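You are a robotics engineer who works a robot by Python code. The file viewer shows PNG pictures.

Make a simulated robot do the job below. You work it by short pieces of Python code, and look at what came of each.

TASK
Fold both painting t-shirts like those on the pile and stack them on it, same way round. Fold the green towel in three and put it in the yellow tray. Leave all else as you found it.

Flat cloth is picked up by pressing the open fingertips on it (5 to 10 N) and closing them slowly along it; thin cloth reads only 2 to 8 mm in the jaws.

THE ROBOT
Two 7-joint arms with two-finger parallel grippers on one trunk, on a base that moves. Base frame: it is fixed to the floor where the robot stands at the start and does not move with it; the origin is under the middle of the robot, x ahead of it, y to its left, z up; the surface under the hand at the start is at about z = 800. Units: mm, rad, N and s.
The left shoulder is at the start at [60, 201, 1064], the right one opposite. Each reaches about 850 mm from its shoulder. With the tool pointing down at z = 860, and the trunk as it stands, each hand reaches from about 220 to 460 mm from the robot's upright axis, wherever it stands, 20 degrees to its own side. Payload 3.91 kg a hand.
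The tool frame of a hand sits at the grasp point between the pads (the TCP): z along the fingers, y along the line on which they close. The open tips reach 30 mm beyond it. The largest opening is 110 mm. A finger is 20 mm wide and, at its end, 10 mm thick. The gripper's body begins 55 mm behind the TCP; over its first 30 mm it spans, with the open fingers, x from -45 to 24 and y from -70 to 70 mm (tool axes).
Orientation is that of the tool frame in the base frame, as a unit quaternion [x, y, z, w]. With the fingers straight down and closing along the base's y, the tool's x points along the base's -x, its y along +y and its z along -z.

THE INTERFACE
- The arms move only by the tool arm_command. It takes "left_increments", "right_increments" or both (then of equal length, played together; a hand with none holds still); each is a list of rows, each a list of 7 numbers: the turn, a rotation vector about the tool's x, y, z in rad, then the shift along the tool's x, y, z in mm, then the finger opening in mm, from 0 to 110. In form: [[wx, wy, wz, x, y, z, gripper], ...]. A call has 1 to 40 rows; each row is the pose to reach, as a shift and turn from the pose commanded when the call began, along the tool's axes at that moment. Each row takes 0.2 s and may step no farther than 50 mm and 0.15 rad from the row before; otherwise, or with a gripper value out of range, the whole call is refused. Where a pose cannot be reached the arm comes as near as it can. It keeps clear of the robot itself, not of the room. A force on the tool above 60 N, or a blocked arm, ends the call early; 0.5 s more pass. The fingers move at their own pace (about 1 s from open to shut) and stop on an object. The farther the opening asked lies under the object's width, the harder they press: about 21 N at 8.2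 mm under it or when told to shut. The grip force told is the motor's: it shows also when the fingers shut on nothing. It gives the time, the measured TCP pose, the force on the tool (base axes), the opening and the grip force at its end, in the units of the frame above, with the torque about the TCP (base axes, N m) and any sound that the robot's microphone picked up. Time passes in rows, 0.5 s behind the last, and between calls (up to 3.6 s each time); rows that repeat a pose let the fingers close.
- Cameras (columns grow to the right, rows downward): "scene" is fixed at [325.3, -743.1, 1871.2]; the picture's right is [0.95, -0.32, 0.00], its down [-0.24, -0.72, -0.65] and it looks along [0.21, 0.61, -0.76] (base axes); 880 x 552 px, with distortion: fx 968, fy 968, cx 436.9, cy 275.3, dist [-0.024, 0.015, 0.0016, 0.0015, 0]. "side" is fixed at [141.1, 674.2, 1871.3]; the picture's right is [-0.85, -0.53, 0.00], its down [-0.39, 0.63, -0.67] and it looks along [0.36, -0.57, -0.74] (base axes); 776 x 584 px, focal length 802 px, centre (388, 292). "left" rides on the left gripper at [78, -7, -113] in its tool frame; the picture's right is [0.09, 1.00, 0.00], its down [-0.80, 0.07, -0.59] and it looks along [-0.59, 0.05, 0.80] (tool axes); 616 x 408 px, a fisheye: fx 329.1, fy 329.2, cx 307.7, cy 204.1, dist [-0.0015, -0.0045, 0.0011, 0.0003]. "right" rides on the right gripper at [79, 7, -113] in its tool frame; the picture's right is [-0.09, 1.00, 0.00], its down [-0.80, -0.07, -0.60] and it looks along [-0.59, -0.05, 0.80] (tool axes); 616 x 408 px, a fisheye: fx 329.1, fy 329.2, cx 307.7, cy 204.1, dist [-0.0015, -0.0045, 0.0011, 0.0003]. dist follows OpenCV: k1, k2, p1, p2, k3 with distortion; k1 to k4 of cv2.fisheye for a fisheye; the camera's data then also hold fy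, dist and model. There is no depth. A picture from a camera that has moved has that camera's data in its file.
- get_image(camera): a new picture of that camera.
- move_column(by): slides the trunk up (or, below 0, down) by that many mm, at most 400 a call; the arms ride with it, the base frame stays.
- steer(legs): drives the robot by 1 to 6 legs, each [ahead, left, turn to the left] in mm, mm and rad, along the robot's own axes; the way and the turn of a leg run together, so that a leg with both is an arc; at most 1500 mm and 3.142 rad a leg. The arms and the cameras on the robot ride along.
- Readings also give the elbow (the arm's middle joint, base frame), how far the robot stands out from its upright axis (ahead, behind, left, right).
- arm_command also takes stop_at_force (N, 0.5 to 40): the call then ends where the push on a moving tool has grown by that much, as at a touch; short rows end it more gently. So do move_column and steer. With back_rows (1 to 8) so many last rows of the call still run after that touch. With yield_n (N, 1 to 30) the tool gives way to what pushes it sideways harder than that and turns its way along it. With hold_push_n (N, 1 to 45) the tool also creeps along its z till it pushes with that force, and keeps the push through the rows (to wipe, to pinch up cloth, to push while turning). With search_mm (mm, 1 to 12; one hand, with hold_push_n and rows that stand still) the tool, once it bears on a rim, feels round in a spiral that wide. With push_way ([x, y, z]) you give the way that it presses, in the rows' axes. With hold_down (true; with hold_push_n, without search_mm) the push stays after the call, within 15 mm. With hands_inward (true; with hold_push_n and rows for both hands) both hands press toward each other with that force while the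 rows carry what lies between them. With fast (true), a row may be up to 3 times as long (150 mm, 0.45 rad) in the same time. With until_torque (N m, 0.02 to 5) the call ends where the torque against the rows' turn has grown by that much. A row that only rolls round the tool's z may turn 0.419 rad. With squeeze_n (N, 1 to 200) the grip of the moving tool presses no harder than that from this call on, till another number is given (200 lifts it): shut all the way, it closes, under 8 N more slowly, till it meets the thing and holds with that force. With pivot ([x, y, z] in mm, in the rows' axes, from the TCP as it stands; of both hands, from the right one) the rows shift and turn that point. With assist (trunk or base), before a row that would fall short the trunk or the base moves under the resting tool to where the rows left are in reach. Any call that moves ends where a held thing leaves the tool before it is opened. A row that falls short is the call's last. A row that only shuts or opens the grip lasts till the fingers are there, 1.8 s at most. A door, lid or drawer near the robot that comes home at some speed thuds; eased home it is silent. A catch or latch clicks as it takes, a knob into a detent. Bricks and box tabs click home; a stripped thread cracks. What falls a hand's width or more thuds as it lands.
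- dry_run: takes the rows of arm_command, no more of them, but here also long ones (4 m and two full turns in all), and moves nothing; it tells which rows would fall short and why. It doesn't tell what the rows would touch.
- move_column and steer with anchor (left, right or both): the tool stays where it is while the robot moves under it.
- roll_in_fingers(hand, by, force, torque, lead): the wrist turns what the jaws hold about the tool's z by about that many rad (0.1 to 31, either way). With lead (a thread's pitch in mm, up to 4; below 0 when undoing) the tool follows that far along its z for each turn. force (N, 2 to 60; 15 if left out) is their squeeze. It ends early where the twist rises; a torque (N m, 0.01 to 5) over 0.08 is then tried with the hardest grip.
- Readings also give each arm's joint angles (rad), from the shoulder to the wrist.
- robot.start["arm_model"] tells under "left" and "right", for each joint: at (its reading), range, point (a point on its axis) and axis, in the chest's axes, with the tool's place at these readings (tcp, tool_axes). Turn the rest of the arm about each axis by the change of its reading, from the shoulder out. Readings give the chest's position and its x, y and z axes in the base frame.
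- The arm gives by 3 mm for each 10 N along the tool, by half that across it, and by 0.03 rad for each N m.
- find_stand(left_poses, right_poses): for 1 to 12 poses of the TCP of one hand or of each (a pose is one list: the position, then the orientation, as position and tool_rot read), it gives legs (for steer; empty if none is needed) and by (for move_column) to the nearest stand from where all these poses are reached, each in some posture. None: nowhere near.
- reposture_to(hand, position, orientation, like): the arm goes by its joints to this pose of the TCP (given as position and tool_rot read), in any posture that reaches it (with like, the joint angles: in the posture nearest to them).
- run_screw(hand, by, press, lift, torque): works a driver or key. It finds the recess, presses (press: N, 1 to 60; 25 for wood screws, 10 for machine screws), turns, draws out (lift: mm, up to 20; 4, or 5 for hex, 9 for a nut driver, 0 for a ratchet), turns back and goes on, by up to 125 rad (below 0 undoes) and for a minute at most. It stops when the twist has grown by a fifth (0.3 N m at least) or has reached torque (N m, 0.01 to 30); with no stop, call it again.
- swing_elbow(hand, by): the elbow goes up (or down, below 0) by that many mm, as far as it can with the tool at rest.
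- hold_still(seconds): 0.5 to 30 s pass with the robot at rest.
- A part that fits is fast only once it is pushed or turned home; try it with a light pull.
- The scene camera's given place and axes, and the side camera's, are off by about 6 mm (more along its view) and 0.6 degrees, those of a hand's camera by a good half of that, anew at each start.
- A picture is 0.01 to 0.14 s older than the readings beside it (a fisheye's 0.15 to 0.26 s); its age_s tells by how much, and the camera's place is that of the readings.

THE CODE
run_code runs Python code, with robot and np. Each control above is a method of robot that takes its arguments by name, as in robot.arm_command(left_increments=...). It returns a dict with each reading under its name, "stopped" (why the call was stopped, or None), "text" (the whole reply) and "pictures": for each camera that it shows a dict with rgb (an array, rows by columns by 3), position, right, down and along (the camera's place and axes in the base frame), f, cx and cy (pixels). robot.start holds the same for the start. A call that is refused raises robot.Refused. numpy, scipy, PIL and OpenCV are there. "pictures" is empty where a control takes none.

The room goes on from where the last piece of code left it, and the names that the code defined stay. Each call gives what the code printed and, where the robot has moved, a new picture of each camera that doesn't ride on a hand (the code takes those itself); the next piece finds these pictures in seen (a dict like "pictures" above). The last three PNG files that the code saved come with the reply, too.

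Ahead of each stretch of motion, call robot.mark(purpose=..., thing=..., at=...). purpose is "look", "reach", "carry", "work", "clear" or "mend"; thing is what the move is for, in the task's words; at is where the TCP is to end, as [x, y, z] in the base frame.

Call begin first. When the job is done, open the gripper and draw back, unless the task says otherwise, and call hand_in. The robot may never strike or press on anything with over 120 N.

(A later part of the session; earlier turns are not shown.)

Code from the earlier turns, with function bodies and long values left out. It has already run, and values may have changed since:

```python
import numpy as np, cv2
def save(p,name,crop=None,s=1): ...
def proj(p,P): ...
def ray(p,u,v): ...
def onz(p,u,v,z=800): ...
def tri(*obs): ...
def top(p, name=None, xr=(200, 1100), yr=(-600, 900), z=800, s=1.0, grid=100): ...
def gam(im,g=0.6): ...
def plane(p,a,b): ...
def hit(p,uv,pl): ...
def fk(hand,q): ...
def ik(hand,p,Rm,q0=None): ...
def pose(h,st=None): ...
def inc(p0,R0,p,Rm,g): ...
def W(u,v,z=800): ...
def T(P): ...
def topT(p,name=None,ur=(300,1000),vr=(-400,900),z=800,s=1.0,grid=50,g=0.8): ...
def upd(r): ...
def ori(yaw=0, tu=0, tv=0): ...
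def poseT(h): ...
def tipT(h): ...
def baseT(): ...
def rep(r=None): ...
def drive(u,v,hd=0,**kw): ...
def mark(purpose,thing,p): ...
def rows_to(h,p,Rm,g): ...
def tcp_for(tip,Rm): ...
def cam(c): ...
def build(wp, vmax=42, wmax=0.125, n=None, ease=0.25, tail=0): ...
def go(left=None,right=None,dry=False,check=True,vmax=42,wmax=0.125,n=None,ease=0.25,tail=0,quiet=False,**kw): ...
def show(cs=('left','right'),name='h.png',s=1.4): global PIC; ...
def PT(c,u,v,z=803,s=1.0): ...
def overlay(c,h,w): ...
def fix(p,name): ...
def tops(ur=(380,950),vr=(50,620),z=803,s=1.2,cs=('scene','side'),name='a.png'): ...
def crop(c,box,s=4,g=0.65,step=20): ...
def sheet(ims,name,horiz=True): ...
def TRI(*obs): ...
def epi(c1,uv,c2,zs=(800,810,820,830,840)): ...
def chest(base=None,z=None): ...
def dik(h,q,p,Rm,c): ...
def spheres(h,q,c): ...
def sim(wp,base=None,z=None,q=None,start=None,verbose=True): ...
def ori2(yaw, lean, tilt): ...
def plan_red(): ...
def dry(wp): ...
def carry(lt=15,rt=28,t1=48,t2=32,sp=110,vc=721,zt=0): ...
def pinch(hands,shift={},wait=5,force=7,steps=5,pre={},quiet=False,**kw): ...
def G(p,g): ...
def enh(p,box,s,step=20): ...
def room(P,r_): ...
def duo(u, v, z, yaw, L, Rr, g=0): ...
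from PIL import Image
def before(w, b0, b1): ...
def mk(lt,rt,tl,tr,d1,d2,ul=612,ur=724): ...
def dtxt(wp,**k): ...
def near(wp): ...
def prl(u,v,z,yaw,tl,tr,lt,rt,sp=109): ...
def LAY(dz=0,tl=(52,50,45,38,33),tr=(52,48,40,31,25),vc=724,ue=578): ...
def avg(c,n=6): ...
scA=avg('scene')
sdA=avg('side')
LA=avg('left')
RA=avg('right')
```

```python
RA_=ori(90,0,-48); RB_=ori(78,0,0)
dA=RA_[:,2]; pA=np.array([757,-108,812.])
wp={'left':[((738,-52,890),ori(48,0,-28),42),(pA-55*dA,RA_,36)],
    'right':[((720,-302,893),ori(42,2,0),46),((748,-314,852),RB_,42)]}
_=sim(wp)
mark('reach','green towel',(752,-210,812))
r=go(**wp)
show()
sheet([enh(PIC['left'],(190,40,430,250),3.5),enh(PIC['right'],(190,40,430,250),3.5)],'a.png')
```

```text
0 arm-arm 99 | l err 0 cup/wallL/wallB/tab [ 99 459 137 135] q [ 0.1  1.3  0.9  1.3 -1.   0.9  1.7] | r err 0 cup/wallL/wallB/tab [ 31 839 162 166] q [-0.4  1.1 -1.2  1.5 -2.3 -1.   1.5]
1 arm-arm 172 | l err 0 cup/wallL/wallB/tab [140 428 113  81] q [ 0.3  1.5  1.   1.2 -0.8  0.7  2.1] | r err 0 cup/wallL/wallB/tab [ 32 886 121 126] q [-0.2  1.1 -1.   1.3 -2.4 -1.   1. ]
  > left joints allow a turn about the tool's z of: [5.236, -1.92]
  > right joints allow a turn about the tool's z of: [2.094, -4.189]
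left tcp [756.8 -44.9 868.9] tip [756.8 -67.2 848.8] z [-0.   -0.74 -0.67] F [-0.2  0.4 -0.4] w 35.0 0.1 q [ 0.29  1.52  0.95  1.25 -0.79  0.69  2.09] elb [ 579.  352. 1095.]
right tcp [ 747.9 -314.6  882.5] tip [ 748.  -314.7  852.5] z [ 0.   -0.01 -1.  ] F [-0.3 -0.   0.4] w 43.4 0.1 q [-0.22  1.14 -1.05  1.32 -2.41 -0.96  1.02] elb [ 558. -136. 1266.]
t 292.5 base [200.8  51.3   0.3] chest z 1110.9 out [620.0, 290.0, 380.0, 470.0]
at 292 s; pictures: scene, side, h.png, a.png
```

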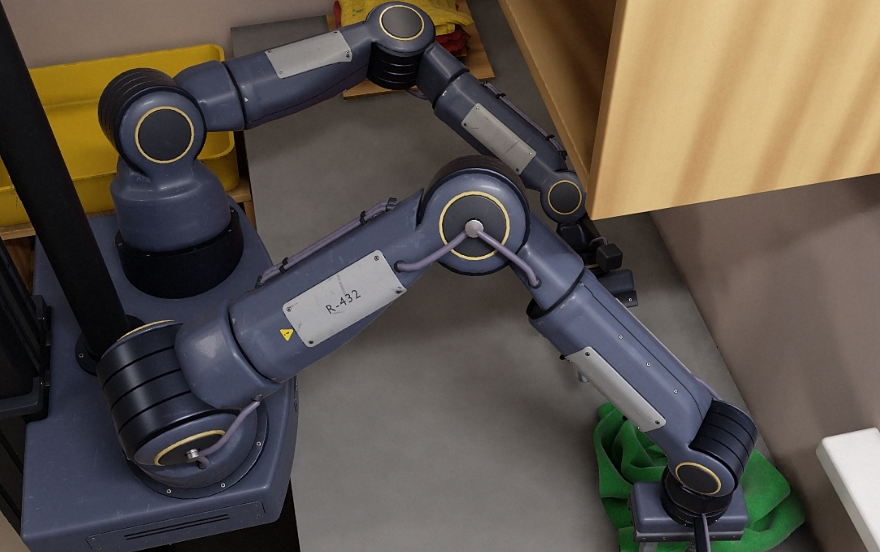

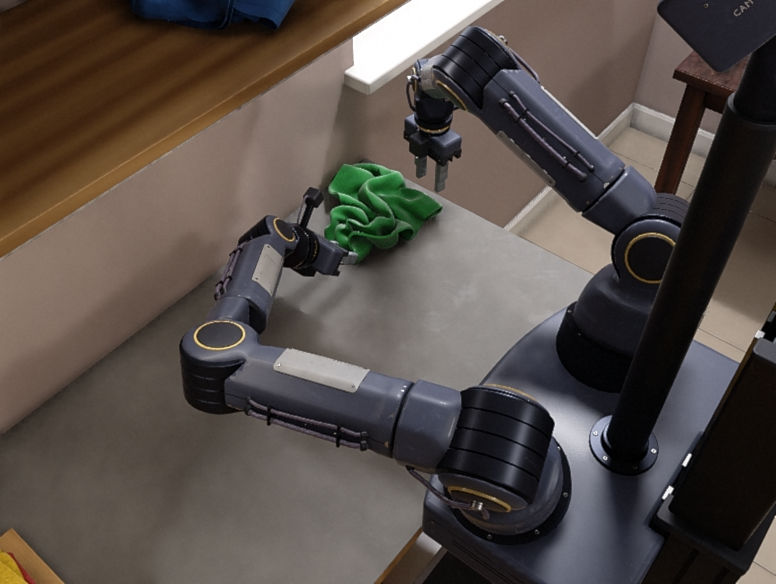

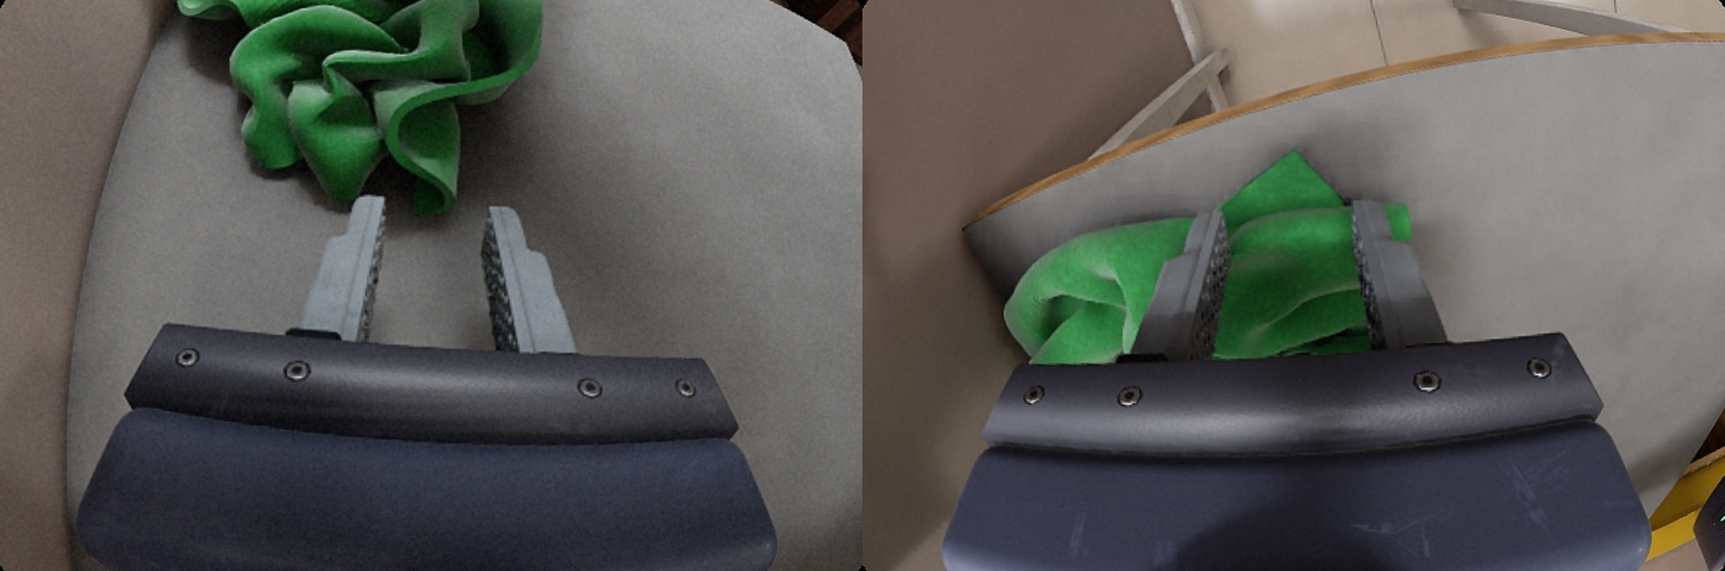

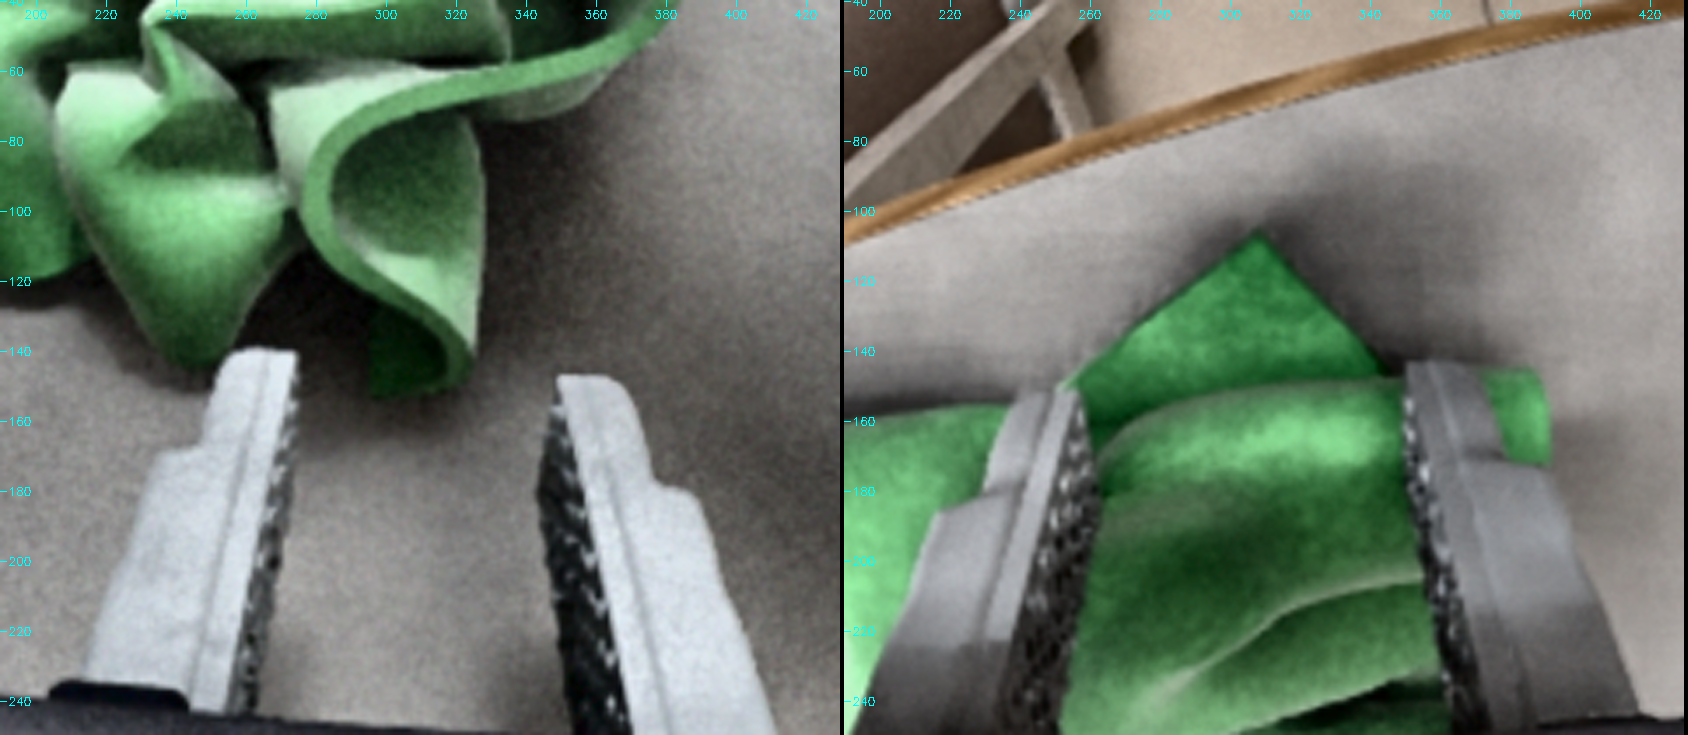

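```python
PIC['LA']=LA; PIC['RA']=RA
print('tip',TRI(('left',296,153),('LA',289,136)),PT('left',296,153,802),PT('left',296,128,802))
print('roll',TRI(('left',323,143),('LA',286,123)),'mid',TRI(('left',300,122),('LA',273,141)),TRI(('left',300,122),('scene0',611,400)),'U',TRI(('left',278,95),('scene0',626,397)),TRI(('left',278,95),('RA',497,210)))
print('next lobe',PT('left',245,143,808),PT('left',262,128,812),PT('left',275,110,820))
print('B',PT('right',308,107,804),PT('right',253,150,804),PT('right',343,145,804),TRI(('right',308,107),('RA',253,162)))
print('pleat',PT('right',300,151,828),PT('right',385,145,828),PT('right',230,156,828))
```

```text
tip (array([766., -90., 797.]), np.float64(2.0)) [765.2 -86.2 802. ] [ 766.6 -103.8  802. ]
Traceback (most recent call last):
  File "code119", line 3, in <module>
    print('roll',TRI(('left',323,143),('LA',286,123)),'mid',TRI(('left',300,122),('LA',273,141)),TRI(('left',300,122),('scene0',611,400)),'U',TRI(('left',278,95),('scene0',626,397)),TRI(('left',278,95),('RA',497,210)))
                                                                                                 ~~~^^^^^^^^^^^^^^^^^^^^^^^^^^^^^^^^^^^^^
  File "code19", line 3, in TRI
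    X,e=tri(*[(PIC[c] if isinstance(c,str) else c,u,v) for c,u,v in obs]); return np.round(T(X)),np.round(np.abs(e).max(),1)
               ~~~^^^
KeyError: 'scene0'
at 292 s; pictures: none, as the robot has not moved
```

```python
print('roll',TRI(('left',323,143),(LA,286,123)),'mid',TRI(('left',300,122),(scA,611,400)),'U',TRI(('left',278,95),(scA,626,397)),TRI(('left',278,95),(RA,497,210)))
print('next lobe',PT('left',245,143,808),PT('left',262,128,812),PT('left',275,110,820))
print('B',PT('right',308,107,804),PT('right',253,150,804),PT('right',343,145,804),TRI(('right',308,107),(RA,253,162)))
print('pleat',PT('right',300,151,828),PT('right',385,145,828),PT('right',230,156,828))
```

```text
roll (array([749., -92., 809.]), np.float64(0.2)) mid (array([765., -92., 838.]), np.float64(0.9)) U (array([ 778., -100.,  852.]), np.float64(3.1)) (array([ 780., -104.,  848.]), np.float64(4.8))
next lobe [797.9 -88.5 808. ] [787.7 -97.8 812. ] [ 780.1 -106.9  820. ]
B [ 742.5 -325.7  804. ] [ 785.5 -308.2  804. ] [ 728.4 -294.3  804. ] (array([ 741., -328.,  808.]), np.float64(1.6))
pleat [ 752.3 -309.6  828. ] [ 704.3 -299.7  828. ] [ 792.3 -319.1  828. ]
at 292 s; pictures: none, as the robot has not moved
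```

```python
pA=np.array([757,-111,813.])
r=go(left=[(pA-25*dA,RA_,33),(pA,RA_,32)],right=[((746,-320,836),RB_,44),((746,-320,818),RB_,44)],vmax=16,quiet=True)
show(); Image.open('h.png').save('b.png')
r=go(left=[(pA,RA_,0)],n=4,quiet=True)
r=pinch(['right'],pre={'right':(2.5,10,0)},wait=6,force=7)
show()
```

```text
> right joints allow a turn about the tool's z of: [2.094, -4.189]
left tcp [757.9 -88.8 834. ] tip [ 758.  -111.3  814.2] z [ 0.   -0.75 -0.66] F [1.2 0.1 2.8] w 4.7 20.5 q [ 0.2   1.63  0.93  1.13 -0.78  0.64  2.05] elb [ 587.  309. 1070.]
right tcp [ 749.7 -310.   832.5] tip [ 749.7 -309.7  802.5] z [ 0.    0.01 -1.  ] F [ 2.1 -0.2  6.4] w 4.7 21.5 q [-0.16  1.23 -1.    1.3  -2.36 -0.9   1.  ] elb [ 573. -141. 1235.]
t 300.2 base [200.8  51.3   0.3] chest z 1111.0 out [620.0, 290.0, 340.0, 460.0]
at 300 s; pictures: scene, side, b.png, h.png
```

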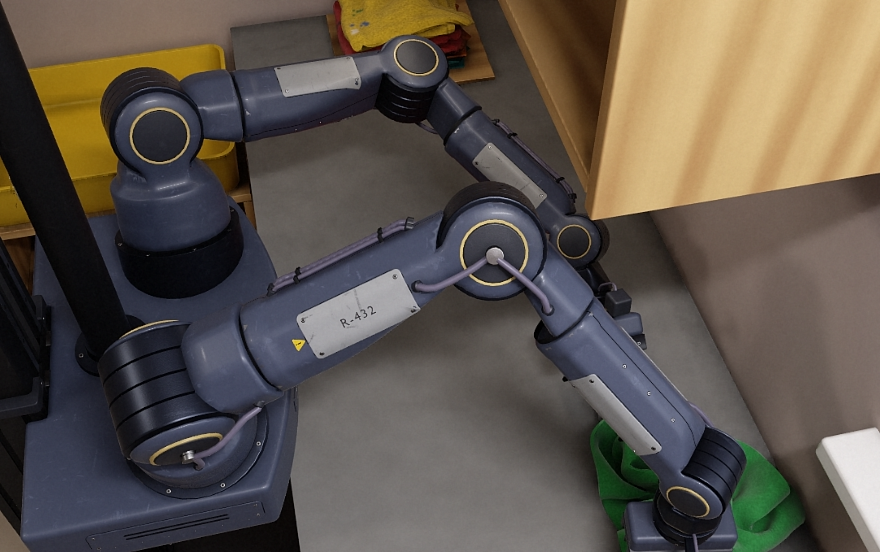

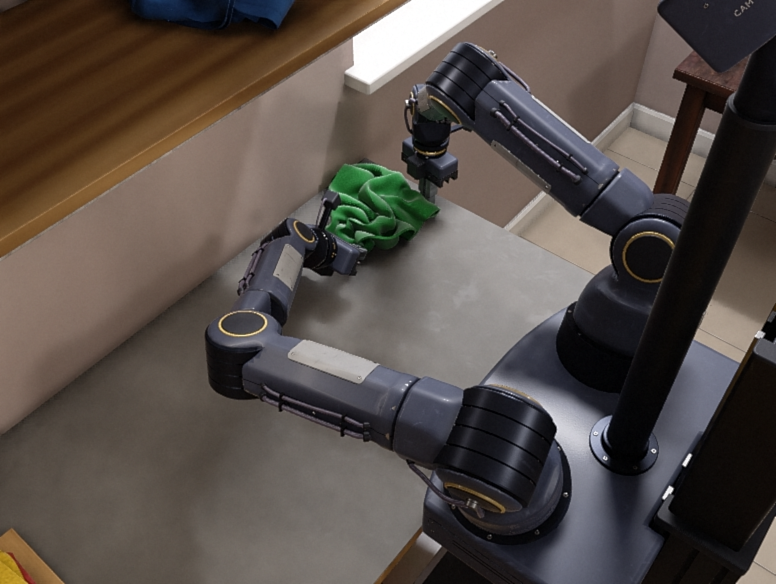

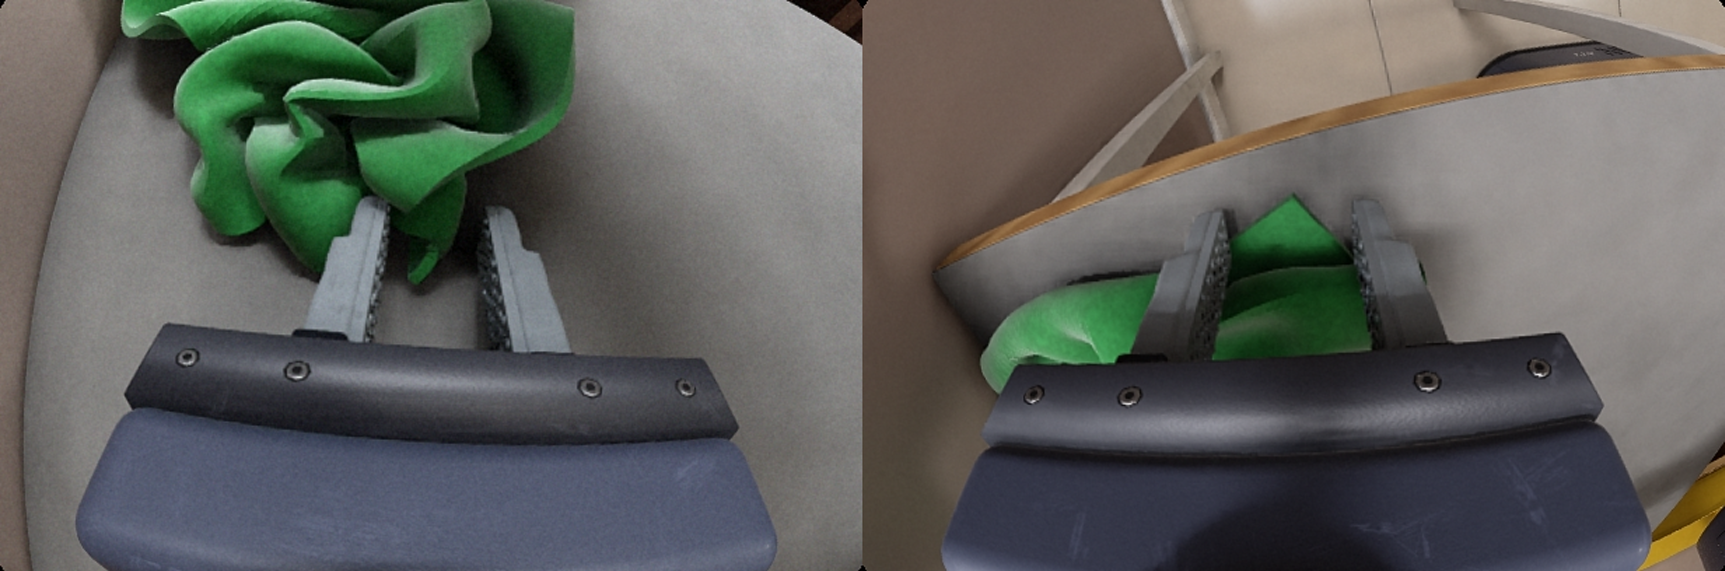

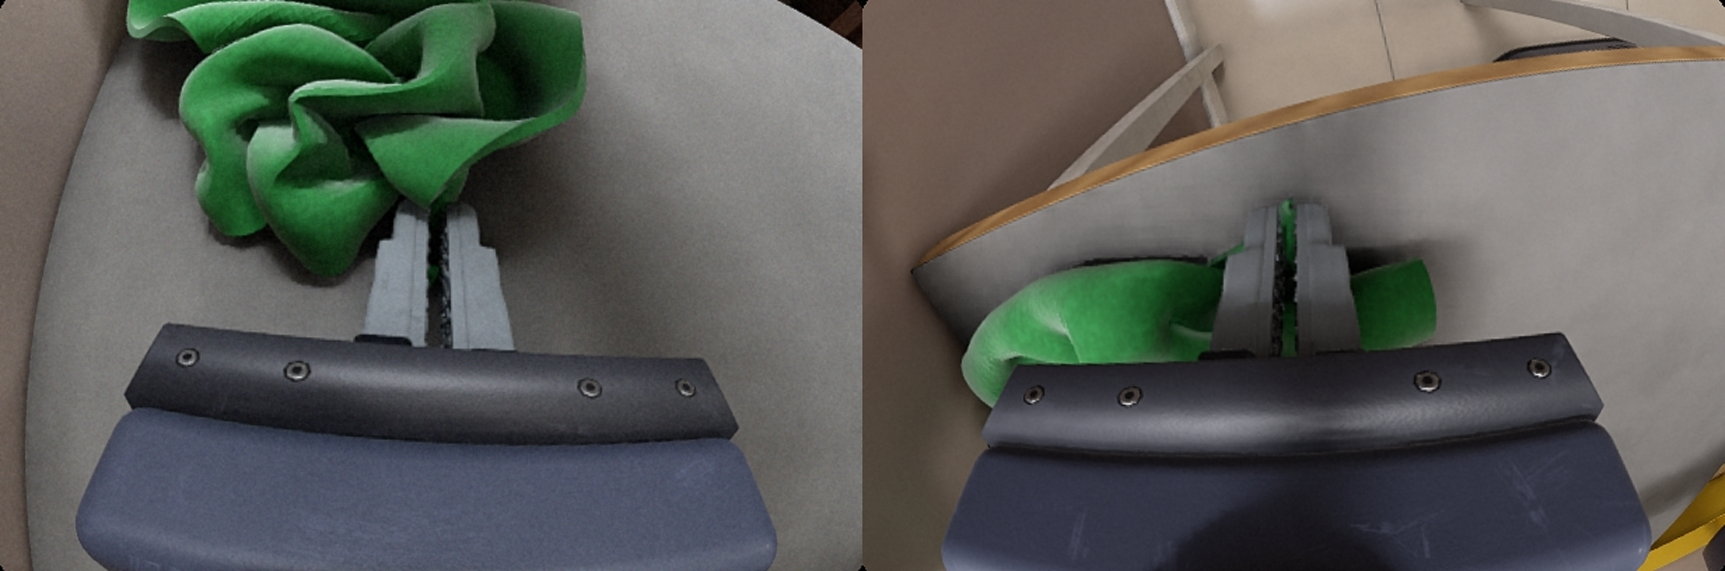

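```python
wpT={'left':[((757,-100,860),ori(90,6,-40),0),((762,25,985),ori(90,26,-22),0),((775,240,1125),ori(90,52,-5),0)],
     'right':[((750,-311,852),ori(81,7,0),0),((760,-290,985),ori(87,28,2),0),((775,-150,1125),ori(90,52,5),0)]}
_=sim(wpT); print(dtxt(wpT,vmax=34))
lay={'left':[((700,260,1040),ori(90,48,-3),0),((590,260,920),ori(90,42,0),0),((480,260,822),ori(90,30,0),0)],
     'right':[((700,-165,1040),ori(90,48,3),0),((590,-165,920),ori(90,42,0),0),((480,-165,822),ori(90,30,0),0)]}
_=sim({h:wpT[h]+lay[h] for h in lay}); print(dry({h:wpT[h]+lay[h] for h in lay}))
```

```text
0 arm-arm 160 | l err 0 cup/wallL/wallB/tab [146 468 112  54] q [ 0.1  1.4  0.8  1.3 -0.9  0.6  2.3] | r err 0 cup/wallL/wallB/tab [ 33 918 120  84] q [-0.2  1.1 -1.   1.4 -2.3 -0.8  0.9]
1 arm-arm 167 | l err 0 cup/wallL/wallB/tab [ 35 453 128 115] q [-0.   0.8  0.5  1.7 -1.1  0.5  2.7] | r err 0 cup/wallL/wallB/tab [ 25 922 137 134] q [-0.4  0.7 -1.   1.7 -2.3 -0.6  0.6]
2 arm-arm 217 | l err 0 cup/wallL/wallB/tab [ 53 407 164 233] q [ 0.1  0.2  0.3  1.9 -1.4  0.3  2.8] | r err 0 cup/wallL/wallB/tab [ 53 929 171 236] q [-1.   0.4 -1.1  2.  -2.3 -0.1  0.7]
every row is in reach
0 arm-arm 160 | l err 0 cup/wallL/wallB/tab [146 468 112  54] q [ 0.1  1.4  0.8  1.3 -0.9  0.6  2.3] | r err 0 cup/wallL/wallB/tab [ 33 918 120  84] q [-0.2  1.1 -1.   1.4 -2.3 -0.8  0.9]
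1 arm-arm 167 | l err 0 cup/wallL/wallB/tab [ 35 453 128 115] q [-0.   0.8  0.5  1.7 -1.1  0.5  2.7] | r err 0 cup/wallL/wallB/tab [ 25 922 137 134] q [-0.4  0.7 -1.   1.7 -2.3 -0.6  0.6]
2 arm-arm 217 | l err 0 cup/wallL/wallB/tab [ 53 407 164 233] q [ 0.1  0.2  0.3  1.9 -1.4  0.3  2.8] | r err 0 cup/wallL/wallB/tab [ 53 929 171 236] q [-1.   0.4 -1.1  2.  -2.3 -0.1  0.7]
3 arm-arm 249 | l err 24 cup/wallL/wallB/tab [ 64 251 206 236] q [ 1.1  0.7  1.5  2.3 -2.   1.   3. ] | r err 0 cup/wallL/wallB/tab [ 63 929 206 236] q [-0.4  0.2 -0.4  2.3 -2.5  0.2  0.8]
4 arm-arm 253 | l err 0 cup/wallL/wallB/tab [160 213 278 138] q [ 1.2  1.4  1.4  2.6 -2.4  1.5  3. ] | r err 2 cup/wallL/wallB/tab [124 929 278 138] q [ 0.2  0.5  0.1  2.6 -2.8  0.8  1. ]
5 arm-arm 253 | l err 49 cup/wallL/wallB/tab [288 211 372  38] q [ 1.4  1.6  0.9  2.6 -2.8  1.6  3. ] | r err 54 cup/wallL/wallB/tab [101 929 370  40] q [ 1.   1.1  0.5  2.6 -2.8  1.3  0.4]
left hand would fall short: row 6 (row 6: joint 4 at its end (1 is at the shoulder); short by 95.0 mm and 0.14 rad; the last pose is in reach with the trunk moved by -200.0 mm; with assist the robot looks for a place from which the rows are in reach)
right hand would fall short: row 6 (row 6: joint 4, 5 at its end (1 is at the shoulder); short by 95.0 mm and 0.14 rad; the last pose is in reach with the trunk moved by -250.0 mm; with assist the robot looks for a place from which the rows are in reach)
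at 300 s; pictures: scene, side
```

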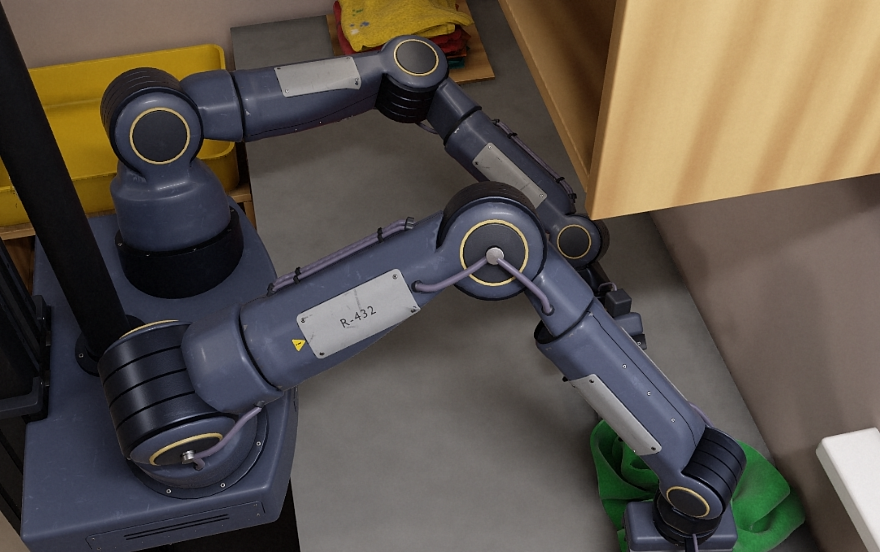

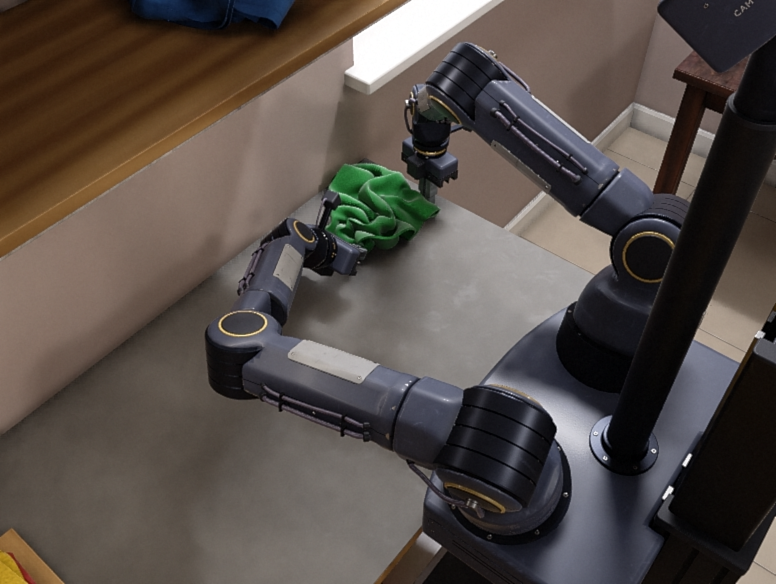

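```python
wpT={'left':[((757,-100,860),ori(88,6,-40),0),((768,25,985),ori(76,26,-24),0),((805,240,1125),ori(62,50,-12),0)],
     'right':[((750,-311,852),ori(81,7,0),0),((762,-288,985),ori(87,30,2),0),((805,-150,1125),ori(90,52,5),0)]}
lay={'left':[((735,260,1040),ori(62,38,-12),0),((620,260,920),ori(62,20,-12),0),((520,260,822),ori(62,8,-12),0)],
     'right':[((735,-165,1040),ori(90,38,8),0),((620,-165,920),ori(90,20,10),0),((520,-165,822),ori(90,8,10),0)]}
W_={h:wpT[h]+lay[h] for h in lay}
_=sim(W_); print(dtxt(W_,vmax=36))
```

```text
0 arm-arm 160 | l err 0 cup/wallL/wallB/tab [148 468 112  54] q [ 0.1  1.4  0.8  1.3 -0.9  0.6  2.3] | r err 0 cup/wallL/wallB/tab [ 33 918 120  84] q [-0.2  1.1 -1.   1.4 -2.3 -0.8  0.9]
1 arm-arm 166 | l err 0 cup/wallL/wallB/tab [ 38 437 126 113] q [ 0.   0.8  0.6  1.7 -1.1  0.5  2.5] | r err 0 cup/wallL/wallB/tab [ 25 922 137 134] q [-0.4  0.6 -1.   1.8 -2.2 -0.5  0.5]
2 arm-arm 222 | l err 0 cup/wallL/wallB/tab [ 41 368 154 230] q [ 0.4  0.4  0.7  1.8 -1.2  0.3  2. ] | r err 0 cup/wallL/wallB/tab [ 38 929 168 236] q [-0.9  0.4 -1.   1.9 -2.2 -0.2  0.7]
3 arm-arm 253 | l err 0 cup/wallL/wallB/tab [ 47 353 172 236] q [ 0.6  0.4  0.7  2.  -1.   0.3  1.8] | r err 0 cup/wallL/wallB/tab [ 44 929 174 236] q [-0.8  0.4 -1.   2.  -2.2 -0.3  0.6]
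4 arm-arm 253 | l err 0 cup/wallL/wallB/tab [100 341 223 168] q [ 0.6  0.4  0.6  2.2 -1.1  0.3  1.9] | r err 0 cup/wallL/wallB/tab [ 86 929 222 173] q [-0.5  0.5 -0.8  2.2 -2.1 -0.3  0.4]
5 arm-arm 253 | l err 0 cup/wallL/wallB/tab [107 333 301  82] q [ 0.5  0.7  0.3  2.4 -1.8  0.3  2.5] | r err 0 cup/wallL/wallB/tab [ 94 929 300  89] q [ 0.4  0.6  0.1  2.4 -2.   0.2  0. ]
every row is in reach
at 300 s; pictures: scene, side
```

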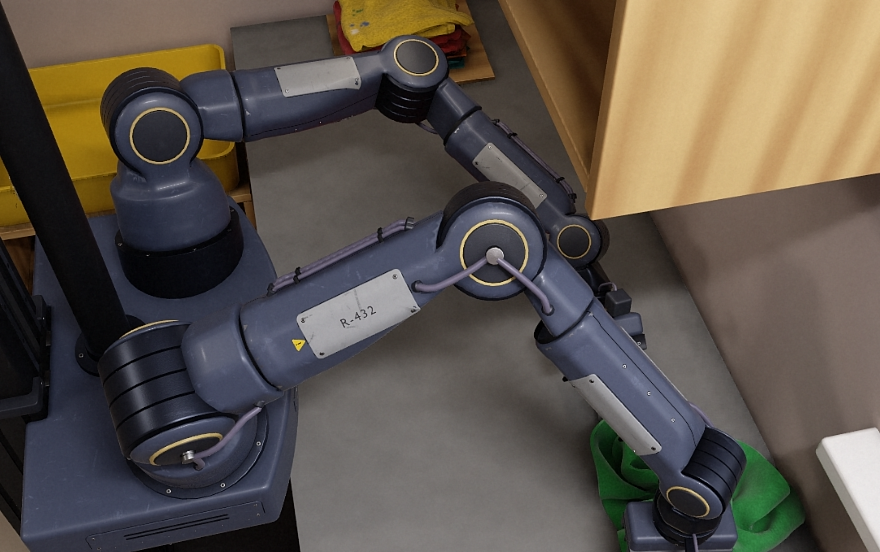

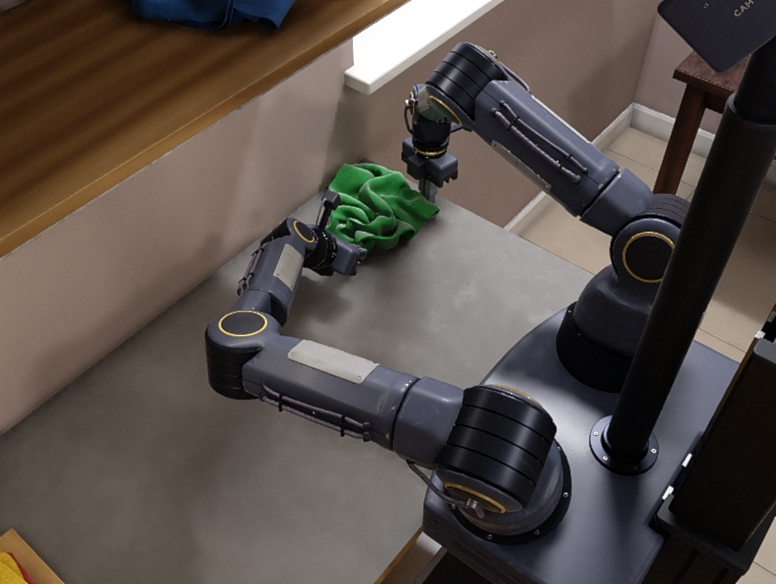

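```python
wpT={'left':[((755,-100,860),ori(88,10,-40),0),((760,20,985),ori(76,35,-24),0),((800,235,1125),ori(62,54,-12),0)],
     'right':[((747,-311,852),ori(81,12,0),0),((752,-286,985),ori(87,38,2),0),((800,-140,1125),ori(90,55,5),0)]}
_=sim(wpT)
mark('work','green towel',(800,48,1125))
r=go(**wpT,vmax=32,squeeze_n=30)
show()
```

```text
0 arm-arm 160 | l err 0 cup/wallL/wallB/tab [131 467 113  53] q [ 0.1  1.4  0.7  1.4 -0.9  0.4  2.4] | r err 0 cup/wallL/wallB/tab [ 27 919 121  84] q [-0.2  1.  -0.9  1.5 -2.3 -0.7  0.8]
1 arm-arm 165 | l err 0 cup/wallL/wallB/tab [ 29 476 138 109] q [-0.5  0.7 -0.2  1.8 -1.3  0.   3. ] | r err 0 cup/wallL/wallB/tab [ 25 929 152 128] q [-0.2  0.5 -0.6  1.9 -2.  -0.3  0.2]
2 arm-arm 212 | l err 0 cup/wallL/wallB/tab [ 52 420 176 217] q [-0.1  0.3  0.   1.9 -1.3  0.1  2.2] | r err 0 cup/wallL/wallB/tab [ 51 929 177 224] q [-0.7  0.4 -0.8  1.9 -2.  -0.   0.4]
  > left joints allow a turn about the tool's z of: [5.236, -3.316]
  > right joints allow a turn about the tool's z of: [6.283, -4.189]
left tcp [ 776.2  239.2 1143.1] tip [ 800.3  234.  1126.1] z [ 0.8  -0.17 -0.57] F [-0.3  0.2 -0.4] w 3.4 21.3 q [-0.1   0.29 -0.02  1.88 -1.17  0.1   2.11] elb [ 352.  354. 1419.]
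right tcp [ 776.  -139.9 1137.6] tip [ 800.5 -137.8 1120.4] z [ 0.82  0.07 -0.57] F [-0.3 -0.3  0.6] w 4.3 21.0 q [-0.74  0.39 -0.75  1.91 -2.01  0.    0.42] elb [ 352. -178. 1435.]
t 304.9 base [200.7  51.3   0.3] chest z 1111.2 out [610.0, 290.0, 370.0, 300.0]
at 307 s; pictures: scene, side, h.png
```

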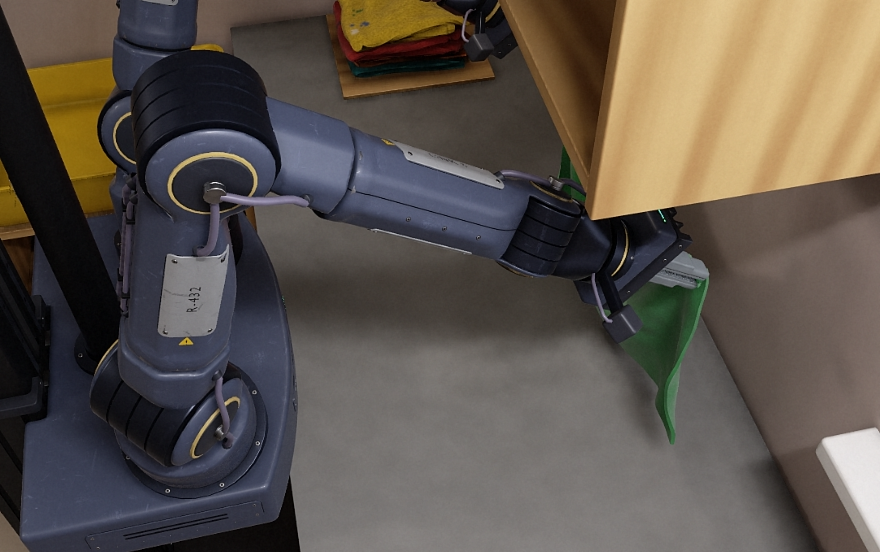

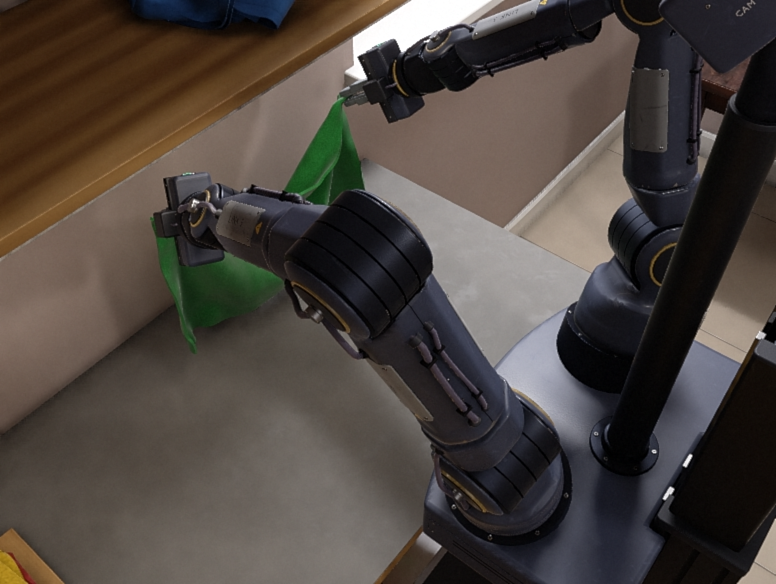

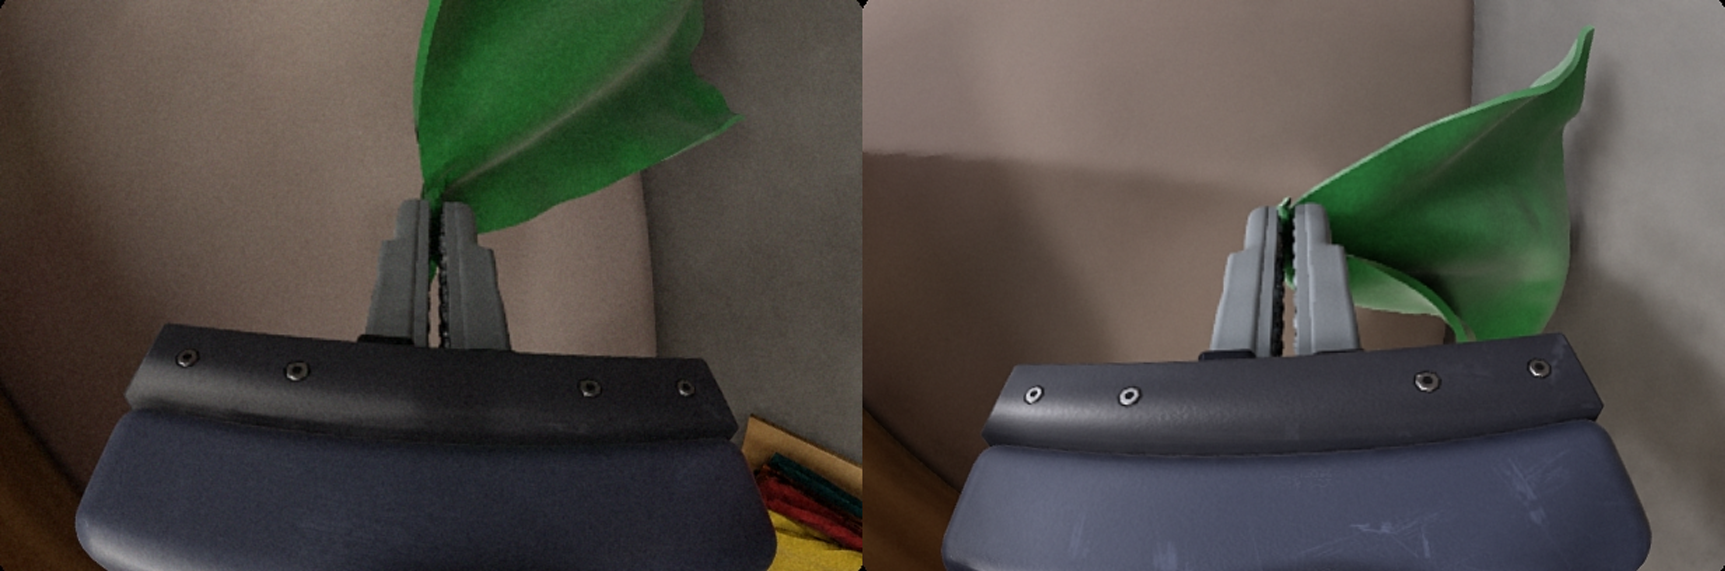

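```python
print('low right',TRI(('scene',673,443),('right',(1591-862)/1.4,28/1.4)),'low left',TRI(('side',194,353),('left',740/1.4,118/1.4)))
def onu(c,px,py,u,s=1.0):
    a=PT(c,px,py,800,s); b=PT(c,px,py,900,s); k=(u-a[0])/(b[0]-a[0]); return np.round(a+k*(b-a))
for p in [(1350,257),(1400,272),(1440,298),(1465,330)]: print('R top edge',onu('right',p[0]-862,p[1],805,1.4),onu('right',p[0]-862,p[1],830,1.4))
for p in [(340,98),(322,128),(303,160),(285,190)]: print('side top edge',onu('side',*p,805),onu('side',*p,830))
for p in [(425,180),(416,110),(420,50),(432,2)]: print('L top edge',onu('left',*p,805,1.4),onu('left',*p,830,1.4))
sheet([enh(PIC['side'],(130,70,400,370),3)],'a.png')
```

```text
low right (array([ 798., -188.,  878.]), np.float64(4.6)) low left (array([797., 258., 860.]), np.float64(3.0))
R top edge [ 805. -105. 1089.] [ 830.  -81. 1069.]
R top edge [ 805.  -79. 1057.] [ 830.  -48. 1030.]
R top edge [ 805.  -37. 1020.] [830.   1. 985.]
R top edge [805.  18. 983.] [830.  68. 940.]
side top edge [ 805. -131. 1126.] [ 830. -158. 1101.]
side top edge [ 805.  -84. 1094.] [ 830. -110. 1068.]
side top edge [ 805.  -35. 1060.] [ 830.  -59. 1033.]
side top edge [ 805.   12. 1028.] [ 830.  -11. 1000.]
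L top edge [ 805.  219. 1121.] [ 830.  225. 1109.]
L top edge [ 805.  195. 1116.] [ 830.  196. 1102.]
L top edge [ 805.  174. 1107.] [ 830.  172. 1092.]
L top edge [ 805.  158. 1095.] [ 830.  153. 1078.]
at 307 s; pictures: a.png
```

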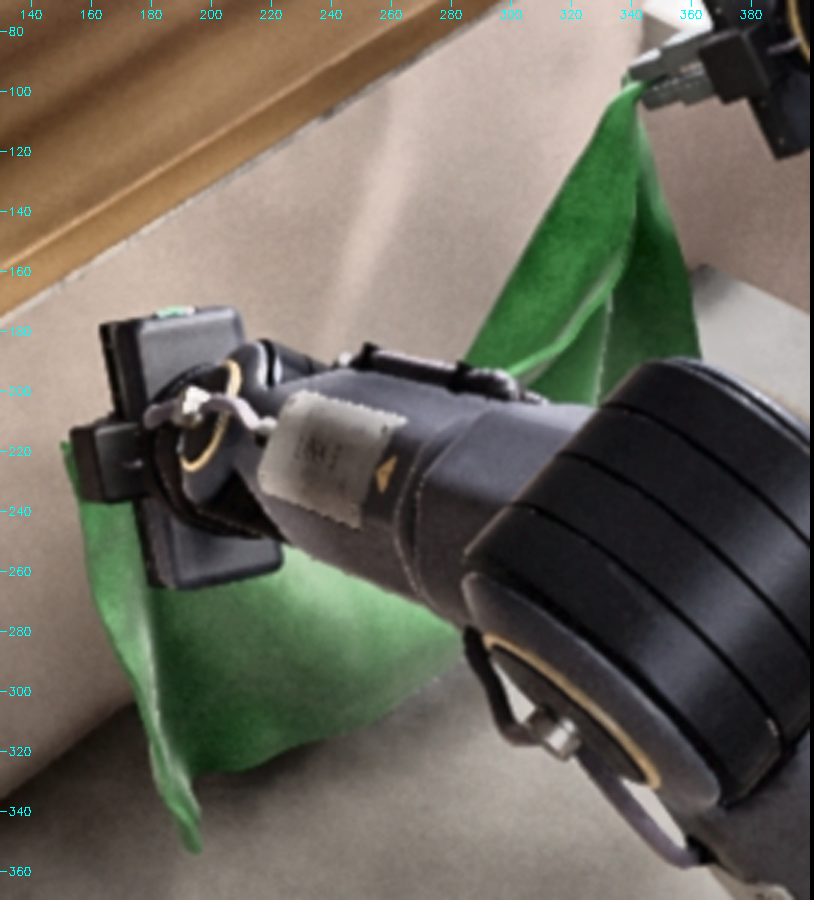

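```python
RTL=ori(62,50,-12); RTR=ori(90,51,5)
r=go(left=[((800,272,1112),RTL,0)],right=[((800,-176,1108),RTR,0)],vmax=8,stop_at_force=2.5)
show()
print('low right',PT('right',0,0))
sheet([enh(PIC['side'],(110,70,400,400),2.8)],'a.png')
```

```text
STOPPED stopped in row 7 (right hand): the force on the tool changed by as much as was asked; the commanded pose now lies on the row's line, as far along as the tool got
  > left joints allow a turn about the tool's z of: [5.061, -3.142]
  > right joints allow a turn about the tool's z of: [2.793, -4.189]
  > stopped in row 7 (right hand): the force on the tool changed by as much as was asked; the commanded pose now lies on the row's line, as far along as the tool got
left tcp [ 777.7  274.6 1131.5] tip [ 800.4  268.9 1112.8] z [ 0.76 -0.19 -0.62] F [-0.4 -1.  -0.1] w 3.4 20.7 q [ 0.38  0.32  0.45  1.83 -0.8   0.22  1.61] elb [ 354.  400. 1399.]
right tcp [ 776.3 -176.4 1127.5] tip [ 799.6 -174.  1108.8] z [ 0.78  0.08 -0.62] F [0.1 1.8 0.4] w 4.3 21.0 q [-0.74  0.41 -0.89  1.87 -2.09 -0.16  0.47] elb [ 359. -172. 1433.]
t 313.8 base [200.8  51.3   0.3] chest z 1110.7 out [610.0, 290.0, 420.0, 340.0]
low right [-1787.8   219.9   803. ]
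at 315 s; pictures: scene, side, h.png, a.png
```

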